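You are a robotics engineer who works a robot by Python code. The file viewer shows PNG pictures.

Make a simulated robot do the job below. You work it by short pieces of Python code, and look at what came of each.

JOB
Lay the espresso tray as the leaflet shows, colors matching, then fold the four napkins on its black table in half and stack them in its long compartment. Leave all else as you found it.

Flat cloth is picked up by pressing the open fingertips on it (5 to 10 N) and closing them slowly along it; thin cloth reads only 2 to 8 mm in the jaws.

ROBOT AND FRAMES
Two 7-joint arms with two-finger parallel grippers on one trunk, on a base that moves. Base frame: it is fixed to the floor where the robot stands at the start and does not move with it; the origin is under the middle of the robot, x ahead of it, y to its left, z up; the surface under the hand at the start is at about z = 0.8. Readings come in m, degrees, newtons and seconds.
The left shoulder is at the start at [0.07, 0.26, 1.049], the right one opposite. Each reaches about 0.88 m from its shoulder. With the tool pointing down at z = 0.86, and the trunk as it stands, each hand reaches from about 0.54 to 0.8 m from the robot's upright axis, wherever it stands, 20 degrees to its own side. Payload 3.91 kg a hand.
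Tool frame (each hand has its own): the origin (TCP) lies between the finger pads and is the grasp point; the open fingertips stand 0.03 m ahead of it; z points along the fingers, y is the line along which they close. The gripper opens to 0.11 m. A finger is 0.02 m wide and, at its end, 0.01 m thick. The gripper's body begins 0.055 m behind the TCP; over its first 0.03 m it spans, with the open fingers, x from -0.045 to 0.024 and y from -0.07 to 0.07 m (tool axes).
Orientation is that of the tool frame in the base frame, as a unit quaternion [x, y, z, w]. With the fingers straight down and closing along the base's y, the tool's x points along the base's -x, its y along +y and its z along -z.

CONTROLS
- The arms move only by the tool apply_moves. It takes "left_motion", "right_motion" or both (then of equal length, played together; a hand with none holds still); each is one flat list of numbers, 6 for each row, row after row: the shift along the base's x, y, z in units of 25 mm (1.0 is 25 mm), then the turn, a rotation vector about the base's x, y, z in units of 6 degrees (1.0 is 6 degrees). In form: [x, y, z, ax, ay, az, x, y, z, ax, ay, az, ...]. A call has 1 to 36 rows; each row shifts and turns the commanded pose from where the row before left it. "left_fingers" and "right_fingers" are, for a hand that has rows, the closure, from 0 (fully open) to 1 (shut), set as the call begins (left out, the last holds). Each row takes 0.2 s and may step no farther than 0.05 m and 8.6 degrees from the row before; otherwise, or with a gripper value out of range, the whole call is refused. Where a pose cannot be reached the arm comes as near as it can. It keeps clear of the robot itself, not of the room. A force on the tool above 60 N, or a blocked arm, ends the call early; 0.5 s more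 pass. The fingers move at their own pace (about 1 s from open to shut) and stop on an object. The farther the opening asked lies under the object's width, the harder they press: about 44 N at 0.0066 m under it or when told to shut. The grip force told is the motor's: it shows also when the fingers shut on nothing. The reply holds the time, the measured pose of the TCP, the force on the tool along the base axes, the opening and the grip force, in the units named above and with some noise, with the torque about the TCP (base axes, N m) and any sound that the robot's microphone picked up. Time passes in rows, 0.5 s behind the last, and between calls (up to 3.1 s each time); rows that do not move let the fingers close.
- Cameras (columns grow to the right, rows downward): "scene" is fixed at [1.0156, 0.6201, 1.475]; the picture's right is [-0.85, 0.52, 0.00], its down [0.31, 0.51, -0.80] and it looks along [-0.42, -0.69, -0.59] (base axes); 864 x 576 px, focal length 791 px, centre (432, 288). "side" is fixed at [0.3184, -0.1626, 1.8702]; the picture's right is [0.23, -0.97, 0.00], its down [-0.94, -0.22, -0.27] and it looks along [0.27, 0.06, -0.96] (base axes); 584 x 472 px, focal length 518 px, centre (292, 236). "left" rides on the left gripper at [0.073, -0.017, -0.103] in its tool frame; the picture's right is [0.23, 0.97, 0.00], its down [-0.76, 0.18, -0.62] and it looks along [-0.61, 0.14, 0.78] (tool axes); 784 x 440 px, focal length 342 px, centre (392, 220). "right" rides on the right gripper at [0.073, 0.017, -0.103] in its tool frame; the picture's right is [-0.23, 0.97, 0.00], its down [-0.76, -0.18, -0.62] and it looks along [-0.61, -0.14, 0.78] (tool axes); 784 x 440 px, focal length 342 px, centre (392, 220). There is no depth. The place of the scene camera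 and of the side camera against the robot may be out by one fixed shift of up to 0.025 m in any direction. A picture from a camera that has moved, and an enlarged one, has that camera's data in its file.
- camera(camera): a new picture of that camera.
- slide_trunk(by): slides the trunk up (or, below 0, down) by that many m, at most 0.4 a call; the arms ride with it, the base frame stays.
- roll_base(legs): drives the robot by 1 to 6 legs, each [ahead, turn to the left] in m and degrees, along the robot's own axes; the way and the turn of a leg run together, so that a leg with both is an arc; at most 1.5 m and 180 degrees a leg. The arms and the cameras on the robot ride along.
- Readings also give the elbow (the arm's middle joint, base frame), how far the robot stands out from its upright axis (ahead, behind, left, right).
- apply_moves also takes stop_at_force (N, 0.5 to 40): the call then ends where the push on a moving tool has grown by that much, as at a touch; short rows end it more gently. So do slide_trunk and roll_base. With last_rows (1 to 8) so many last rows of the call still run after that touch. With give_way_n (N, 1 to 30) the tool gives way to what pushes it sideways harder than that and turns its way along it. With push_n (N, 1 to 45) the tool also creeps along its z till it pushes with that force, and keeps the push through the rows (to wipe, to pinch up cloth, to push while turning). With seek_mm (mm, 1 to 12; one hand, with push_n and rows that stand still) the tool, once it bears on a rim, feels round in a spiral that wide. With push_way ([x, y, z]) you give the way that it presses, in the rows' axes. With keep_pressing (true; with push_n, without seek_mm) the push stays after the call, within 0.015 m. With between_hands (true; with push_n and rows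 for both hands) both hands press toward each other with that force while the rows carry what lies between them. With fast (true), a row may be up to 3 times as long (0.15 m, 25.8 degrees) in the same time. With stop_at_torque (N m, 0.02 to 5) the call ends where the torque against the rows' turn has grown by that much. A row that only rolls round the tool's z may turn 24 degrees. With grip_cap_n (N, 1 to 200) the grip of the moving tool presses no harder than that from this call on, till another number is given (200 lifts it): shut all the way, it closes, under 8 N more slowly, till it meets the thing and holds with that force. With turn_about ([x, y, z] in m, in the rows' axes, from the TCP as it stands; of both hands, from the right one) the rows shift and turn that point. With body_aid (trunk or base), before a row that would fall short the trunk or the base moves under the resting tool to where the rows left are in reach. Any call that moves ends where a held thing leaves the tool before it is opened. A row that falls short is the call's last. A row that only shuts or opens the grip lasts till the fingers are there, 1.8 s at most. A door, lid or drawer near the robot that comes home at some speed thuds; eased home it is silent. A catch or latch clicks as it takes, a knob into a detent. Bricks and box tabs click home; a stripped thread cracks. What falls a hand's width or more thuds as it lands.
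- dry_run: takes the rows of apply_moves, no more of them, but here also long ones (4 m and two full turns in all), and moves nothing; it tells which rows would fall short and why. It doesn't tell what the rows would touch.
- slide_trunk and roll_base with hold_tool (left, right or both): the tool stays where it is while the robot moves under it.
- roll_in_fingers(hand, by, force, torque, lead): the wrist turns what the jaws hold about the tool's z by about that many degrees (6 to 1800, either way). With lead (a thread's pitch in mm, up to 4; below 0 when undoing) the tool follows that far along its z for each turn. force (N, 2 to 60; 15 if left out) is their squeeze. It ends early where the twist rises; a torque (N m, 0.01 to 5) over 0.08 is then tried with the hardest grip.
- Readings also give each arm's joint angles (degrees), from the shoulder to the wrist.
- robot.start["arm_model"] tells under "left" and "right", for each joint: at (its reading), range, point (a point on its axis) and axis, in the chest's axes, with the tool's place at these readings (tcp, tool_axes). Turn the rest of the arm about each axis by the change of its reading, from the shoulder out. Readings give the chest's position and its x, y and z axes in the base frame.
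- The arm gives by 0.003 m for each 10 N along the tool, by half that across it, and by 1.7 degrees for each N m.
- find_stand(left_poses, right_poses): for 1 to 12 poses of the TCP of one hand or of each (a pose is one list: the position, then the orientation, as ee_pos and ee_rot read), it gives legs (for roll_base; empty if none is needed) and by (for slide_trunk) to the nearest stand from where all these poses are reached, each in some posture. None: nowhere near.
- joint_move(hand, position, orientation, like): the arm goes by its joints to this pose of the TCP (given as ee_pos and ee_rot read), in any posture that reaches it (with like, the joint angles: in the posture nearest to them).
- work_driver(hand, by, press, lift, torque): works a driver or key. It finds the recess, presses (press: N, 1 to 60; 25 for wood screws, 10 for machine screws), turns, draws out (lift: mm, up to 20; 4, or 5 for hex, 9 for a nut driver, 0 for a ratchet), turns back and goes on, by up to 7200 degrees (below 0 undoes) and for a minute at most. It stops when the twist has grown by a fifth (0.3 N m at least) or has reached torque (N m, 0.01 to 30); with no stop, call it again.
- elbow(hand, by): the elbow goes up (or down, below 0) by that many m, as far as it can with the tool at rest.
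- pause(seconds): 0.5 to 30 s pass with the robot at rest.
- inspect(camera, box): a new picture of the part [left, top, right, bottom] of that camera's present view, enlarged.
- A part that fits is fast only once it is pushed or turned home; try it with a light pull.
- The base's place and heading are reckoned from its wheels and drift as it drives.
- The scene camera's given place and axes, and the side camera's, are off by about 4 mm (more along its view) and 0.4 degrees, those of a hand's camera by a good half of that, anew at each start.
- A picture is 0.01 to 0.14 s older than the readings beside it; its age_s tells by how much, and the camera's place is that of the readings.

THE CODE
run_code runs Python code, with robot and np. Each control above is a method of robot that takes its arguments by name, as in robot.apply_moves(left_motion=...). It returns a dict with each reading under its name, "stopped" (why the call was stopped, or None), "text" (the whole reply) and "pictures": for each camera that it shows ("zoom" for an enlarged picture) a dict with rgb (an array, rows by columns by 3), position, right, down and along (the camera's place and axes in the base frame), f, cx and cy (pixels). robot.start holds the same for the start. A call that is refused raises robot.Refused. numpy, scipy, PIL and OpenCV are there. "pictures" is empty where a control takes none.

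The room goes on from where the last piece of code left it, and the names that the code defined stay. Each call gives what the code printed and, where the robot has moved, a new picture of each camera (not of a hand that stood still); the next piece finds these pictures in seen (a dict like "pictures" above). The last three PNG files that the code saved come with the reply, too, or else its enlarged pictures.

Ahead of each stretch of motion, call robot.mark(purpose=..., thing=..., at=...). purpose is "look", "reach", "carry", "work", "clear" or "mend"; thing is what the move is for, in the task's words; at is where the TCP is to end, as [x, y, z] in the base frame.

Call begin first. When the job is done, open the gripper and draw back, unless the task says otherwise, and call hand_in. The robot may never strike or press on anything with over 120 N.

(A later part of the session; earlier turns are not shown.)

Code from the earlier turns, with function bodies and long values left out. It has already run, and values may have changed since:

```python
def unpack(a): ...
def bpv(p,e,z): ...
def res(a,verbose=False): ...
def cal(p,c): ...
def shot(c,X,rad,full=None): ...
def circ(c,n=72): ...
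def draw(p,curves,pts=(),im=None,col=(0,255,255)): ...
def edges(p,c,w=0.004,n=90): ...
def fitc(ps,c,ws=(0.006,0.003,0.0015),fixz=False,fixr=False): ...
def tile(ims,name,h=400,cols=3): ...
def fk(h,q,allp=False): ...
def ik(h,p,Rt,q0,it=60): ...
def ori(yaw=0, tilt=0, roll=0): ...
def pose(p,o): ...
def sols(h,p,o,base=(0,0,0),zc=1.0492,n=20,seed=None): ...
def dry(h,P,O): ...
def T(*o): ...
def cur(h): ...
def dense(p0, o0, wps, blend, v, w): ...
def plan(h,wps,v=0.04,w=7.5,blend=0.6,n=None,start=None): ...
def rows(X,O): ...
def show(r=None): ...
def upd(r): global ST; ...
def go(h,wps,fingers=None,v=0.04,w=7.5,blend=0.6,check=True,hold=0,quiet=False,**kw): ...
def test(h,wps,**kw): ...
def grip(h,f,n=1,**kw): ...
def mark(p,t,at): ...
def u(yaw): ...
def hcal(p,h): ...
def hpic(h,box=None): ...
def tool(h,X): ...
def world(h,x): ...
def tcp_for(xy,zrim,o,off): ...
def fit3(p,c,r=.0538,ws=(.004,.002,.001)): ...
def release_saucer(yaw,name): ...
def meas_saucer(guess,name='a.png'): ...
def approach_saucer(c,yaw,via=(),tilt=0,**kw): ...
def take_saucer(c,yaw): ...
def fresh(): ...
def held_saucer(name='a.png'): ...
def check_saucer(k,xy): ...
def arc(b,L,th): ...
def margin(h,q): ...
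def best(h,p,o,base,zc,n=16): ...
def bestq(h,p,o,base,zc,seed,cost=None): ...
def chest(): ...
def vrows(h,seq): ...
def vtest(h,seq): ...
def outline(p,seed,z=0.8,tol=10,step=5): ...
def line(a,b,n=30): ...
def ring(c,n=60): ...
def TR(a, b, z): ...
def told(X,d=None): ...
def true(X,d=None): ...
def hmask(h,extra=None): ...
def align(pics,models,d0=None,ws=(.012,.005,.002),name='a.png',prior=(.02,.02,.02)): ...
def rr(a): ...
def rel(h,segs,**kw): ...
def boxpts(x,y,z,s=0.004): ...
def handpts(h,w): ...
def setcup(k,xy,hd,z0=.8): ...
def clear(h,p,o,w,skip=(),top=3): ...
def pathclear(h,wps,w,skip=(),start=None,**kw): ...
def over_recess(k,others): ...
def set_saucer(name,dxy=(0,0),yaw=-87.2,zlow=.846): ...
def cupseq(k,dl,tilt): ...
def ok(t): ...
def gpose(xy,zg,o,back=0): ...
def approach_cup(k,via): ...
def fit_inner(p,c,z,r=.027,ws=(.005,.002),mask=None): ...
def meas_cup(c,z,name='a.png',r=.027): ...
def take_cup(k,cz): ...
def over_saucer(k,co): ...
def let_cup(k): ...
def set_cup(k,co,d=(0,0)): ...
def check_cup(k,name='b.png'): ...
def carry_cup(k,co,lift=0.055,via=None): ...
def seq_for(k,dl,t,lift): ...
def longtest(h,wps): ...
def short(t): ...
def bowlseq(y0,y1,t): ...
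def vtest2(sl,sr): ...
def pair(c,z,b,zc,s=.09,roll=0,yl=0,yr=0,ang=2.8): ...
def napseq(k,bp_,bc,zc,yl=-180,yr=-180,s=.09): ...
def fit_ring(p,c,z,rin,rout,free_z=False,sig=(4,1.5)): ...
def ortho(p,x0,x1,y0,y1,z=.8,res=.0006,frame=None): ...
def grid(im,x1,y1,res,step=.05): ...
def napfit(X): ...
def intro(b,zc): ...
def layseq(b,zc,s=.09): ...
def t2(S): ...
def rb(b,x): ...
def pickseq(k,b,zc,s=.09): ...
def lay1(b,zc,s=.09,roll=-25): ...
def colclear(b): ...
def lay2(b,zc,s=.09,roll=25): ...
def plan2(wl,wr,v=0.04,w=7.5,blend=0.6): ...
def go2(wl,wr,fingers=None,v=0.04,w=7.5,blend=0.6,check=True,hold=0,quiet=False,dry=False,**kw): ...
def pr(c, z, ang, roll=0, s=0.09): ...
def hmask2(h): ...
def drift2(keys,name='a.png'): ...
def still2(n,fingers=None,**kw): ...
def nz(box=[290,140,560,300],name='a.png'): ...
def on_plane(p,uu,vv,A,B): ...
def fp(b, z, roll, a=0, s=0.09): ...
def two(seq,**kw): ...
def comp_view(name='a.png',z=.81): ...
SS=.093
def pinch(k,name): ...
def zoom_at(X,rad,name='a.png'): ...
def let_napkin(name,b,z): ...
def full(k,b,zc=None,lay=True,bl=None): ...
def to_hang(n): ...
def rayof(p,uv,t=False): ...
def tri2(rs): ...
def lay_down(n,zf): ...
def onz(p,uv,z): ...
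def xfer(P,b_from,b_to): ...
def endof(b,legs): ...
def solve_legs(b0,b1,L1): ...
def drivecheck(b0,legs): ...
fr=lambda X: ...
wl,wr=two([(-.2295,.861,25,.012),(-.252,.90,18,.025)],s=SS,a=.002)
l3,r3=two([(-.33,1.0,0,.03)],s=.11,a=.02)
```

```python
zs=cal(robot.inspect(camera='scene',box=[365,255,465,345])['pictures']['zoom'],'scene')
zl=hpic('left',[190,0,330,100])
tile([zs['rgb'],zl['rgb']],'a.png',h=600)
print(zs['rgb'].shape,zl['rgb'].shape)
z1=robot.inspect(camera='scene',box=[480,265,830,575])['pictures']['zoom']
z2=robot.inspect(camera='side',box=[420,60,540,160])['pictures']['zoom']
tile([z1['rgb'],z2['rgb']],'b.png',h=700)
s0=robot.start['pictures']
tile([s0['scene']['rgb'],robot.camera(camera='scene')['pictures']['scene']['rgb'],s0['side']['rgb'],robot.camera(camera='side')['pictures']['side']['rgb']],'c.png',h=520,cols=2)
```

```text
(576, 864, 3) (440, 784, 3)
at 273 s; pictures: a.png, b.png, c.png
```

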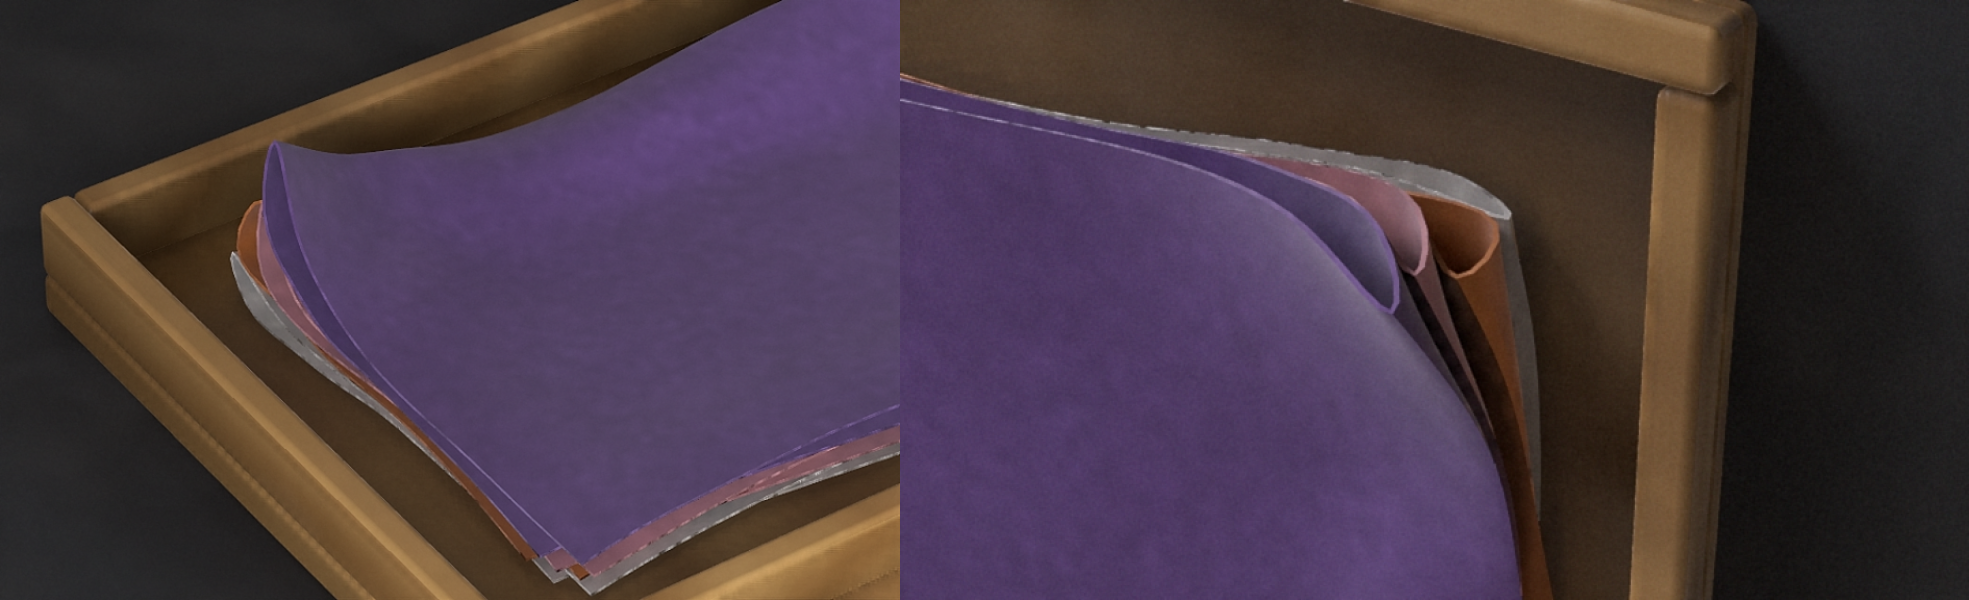

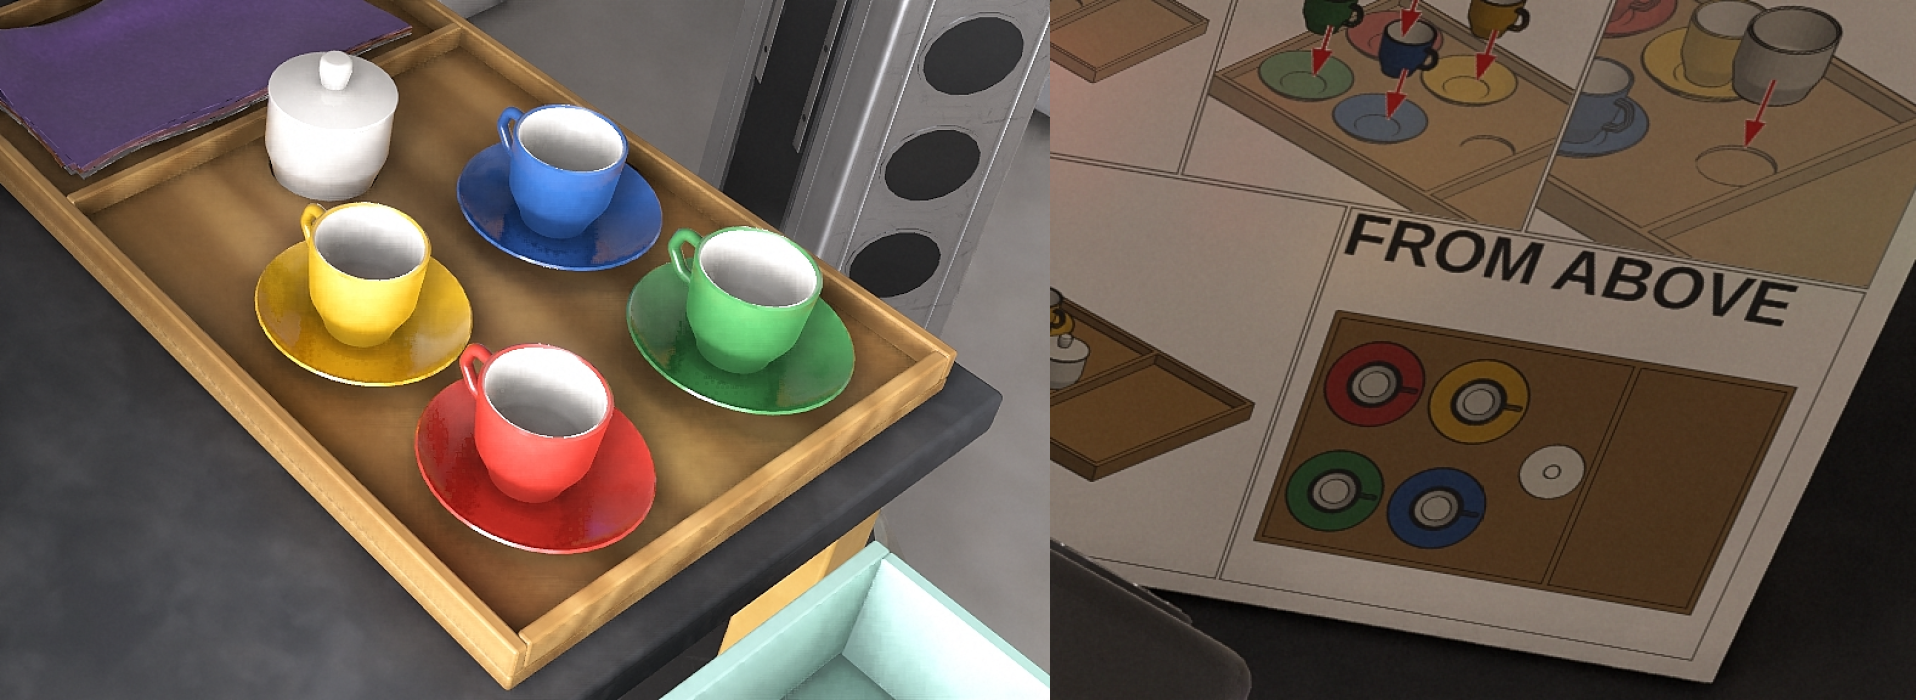

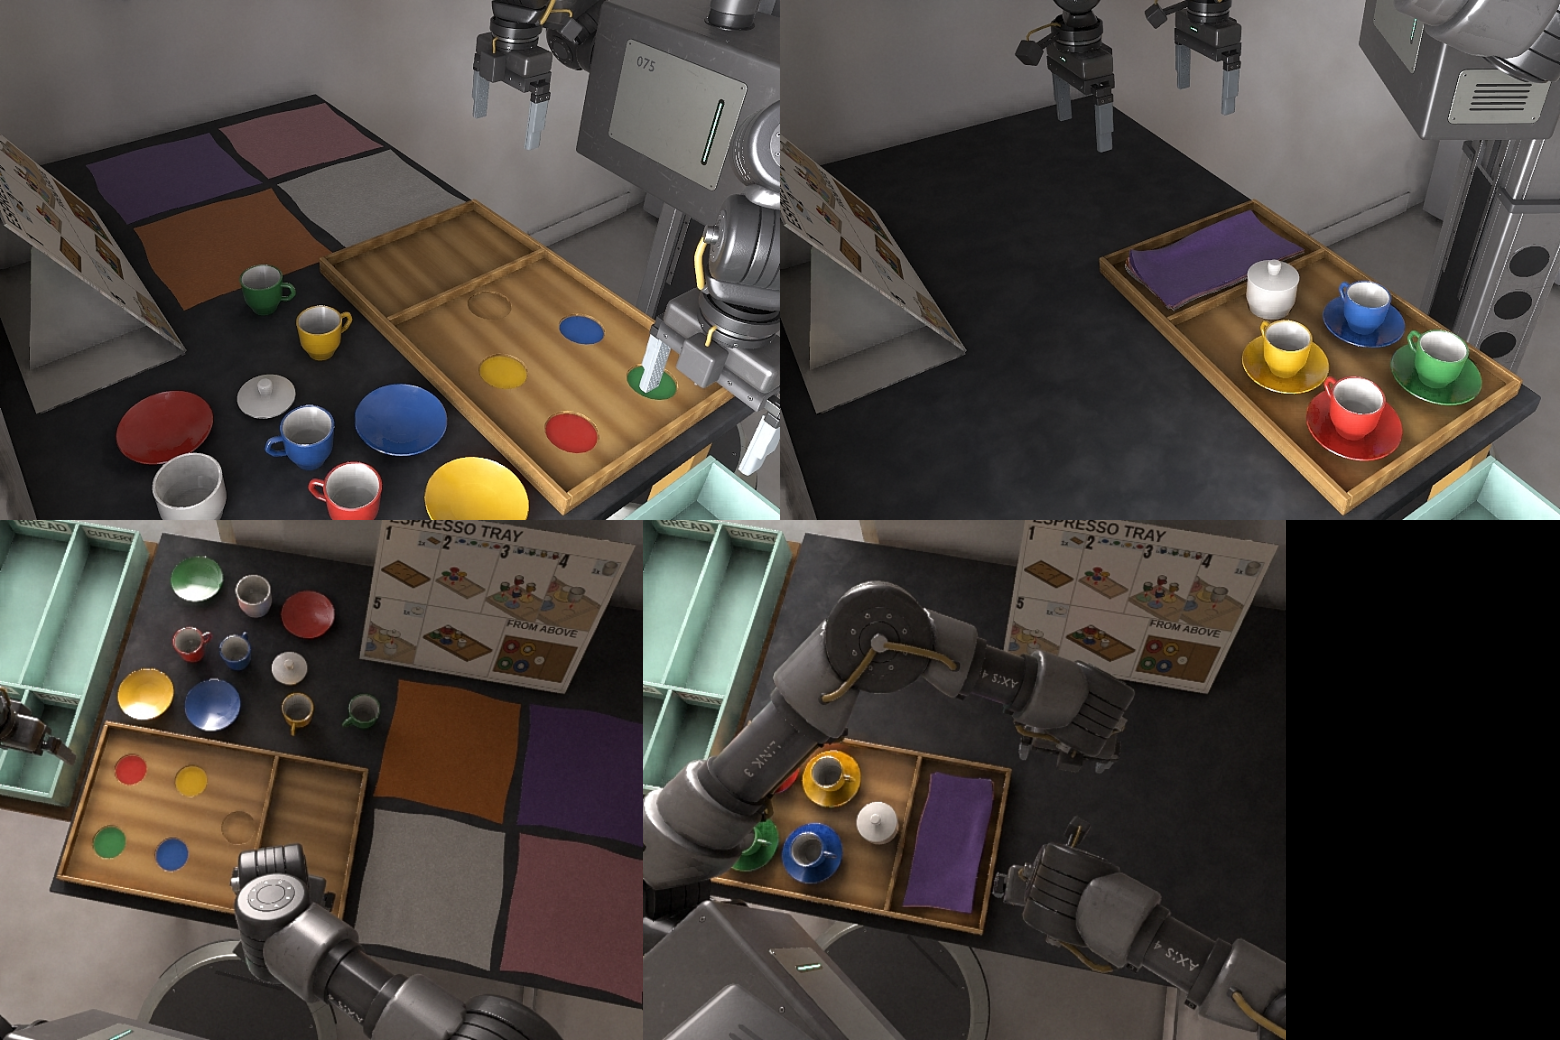

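```python
sc=lambda u,v:(u*576/600,v*576/600);lc=lambda u,v:((u-900)*440/600,v*440/600)
for n,a,b in[('purple',(277,142),(1392,312)),('orange',(255,203),(1462,275)),('grey',(234,254),(1508,217))]:
    print(n,tri2([rayof(zs,sc(*a)),rayof(zl,lc(*b),1)]))
```

```text
purple (array([ 0.1179, -0.226 ,  0.8483]), array([0.3, 0.3]))
orange (array([ 0.1205, -0.2302,  0.8318]), array([0.4, 0.4]))
grey (array([ 0.1252, -0.2325,  0.8189]), array([0.1, 0.1]))
at 273 s; pictures: none, as the robot has not moved
```

Request:
hand_in()

```text
Handed in.
```

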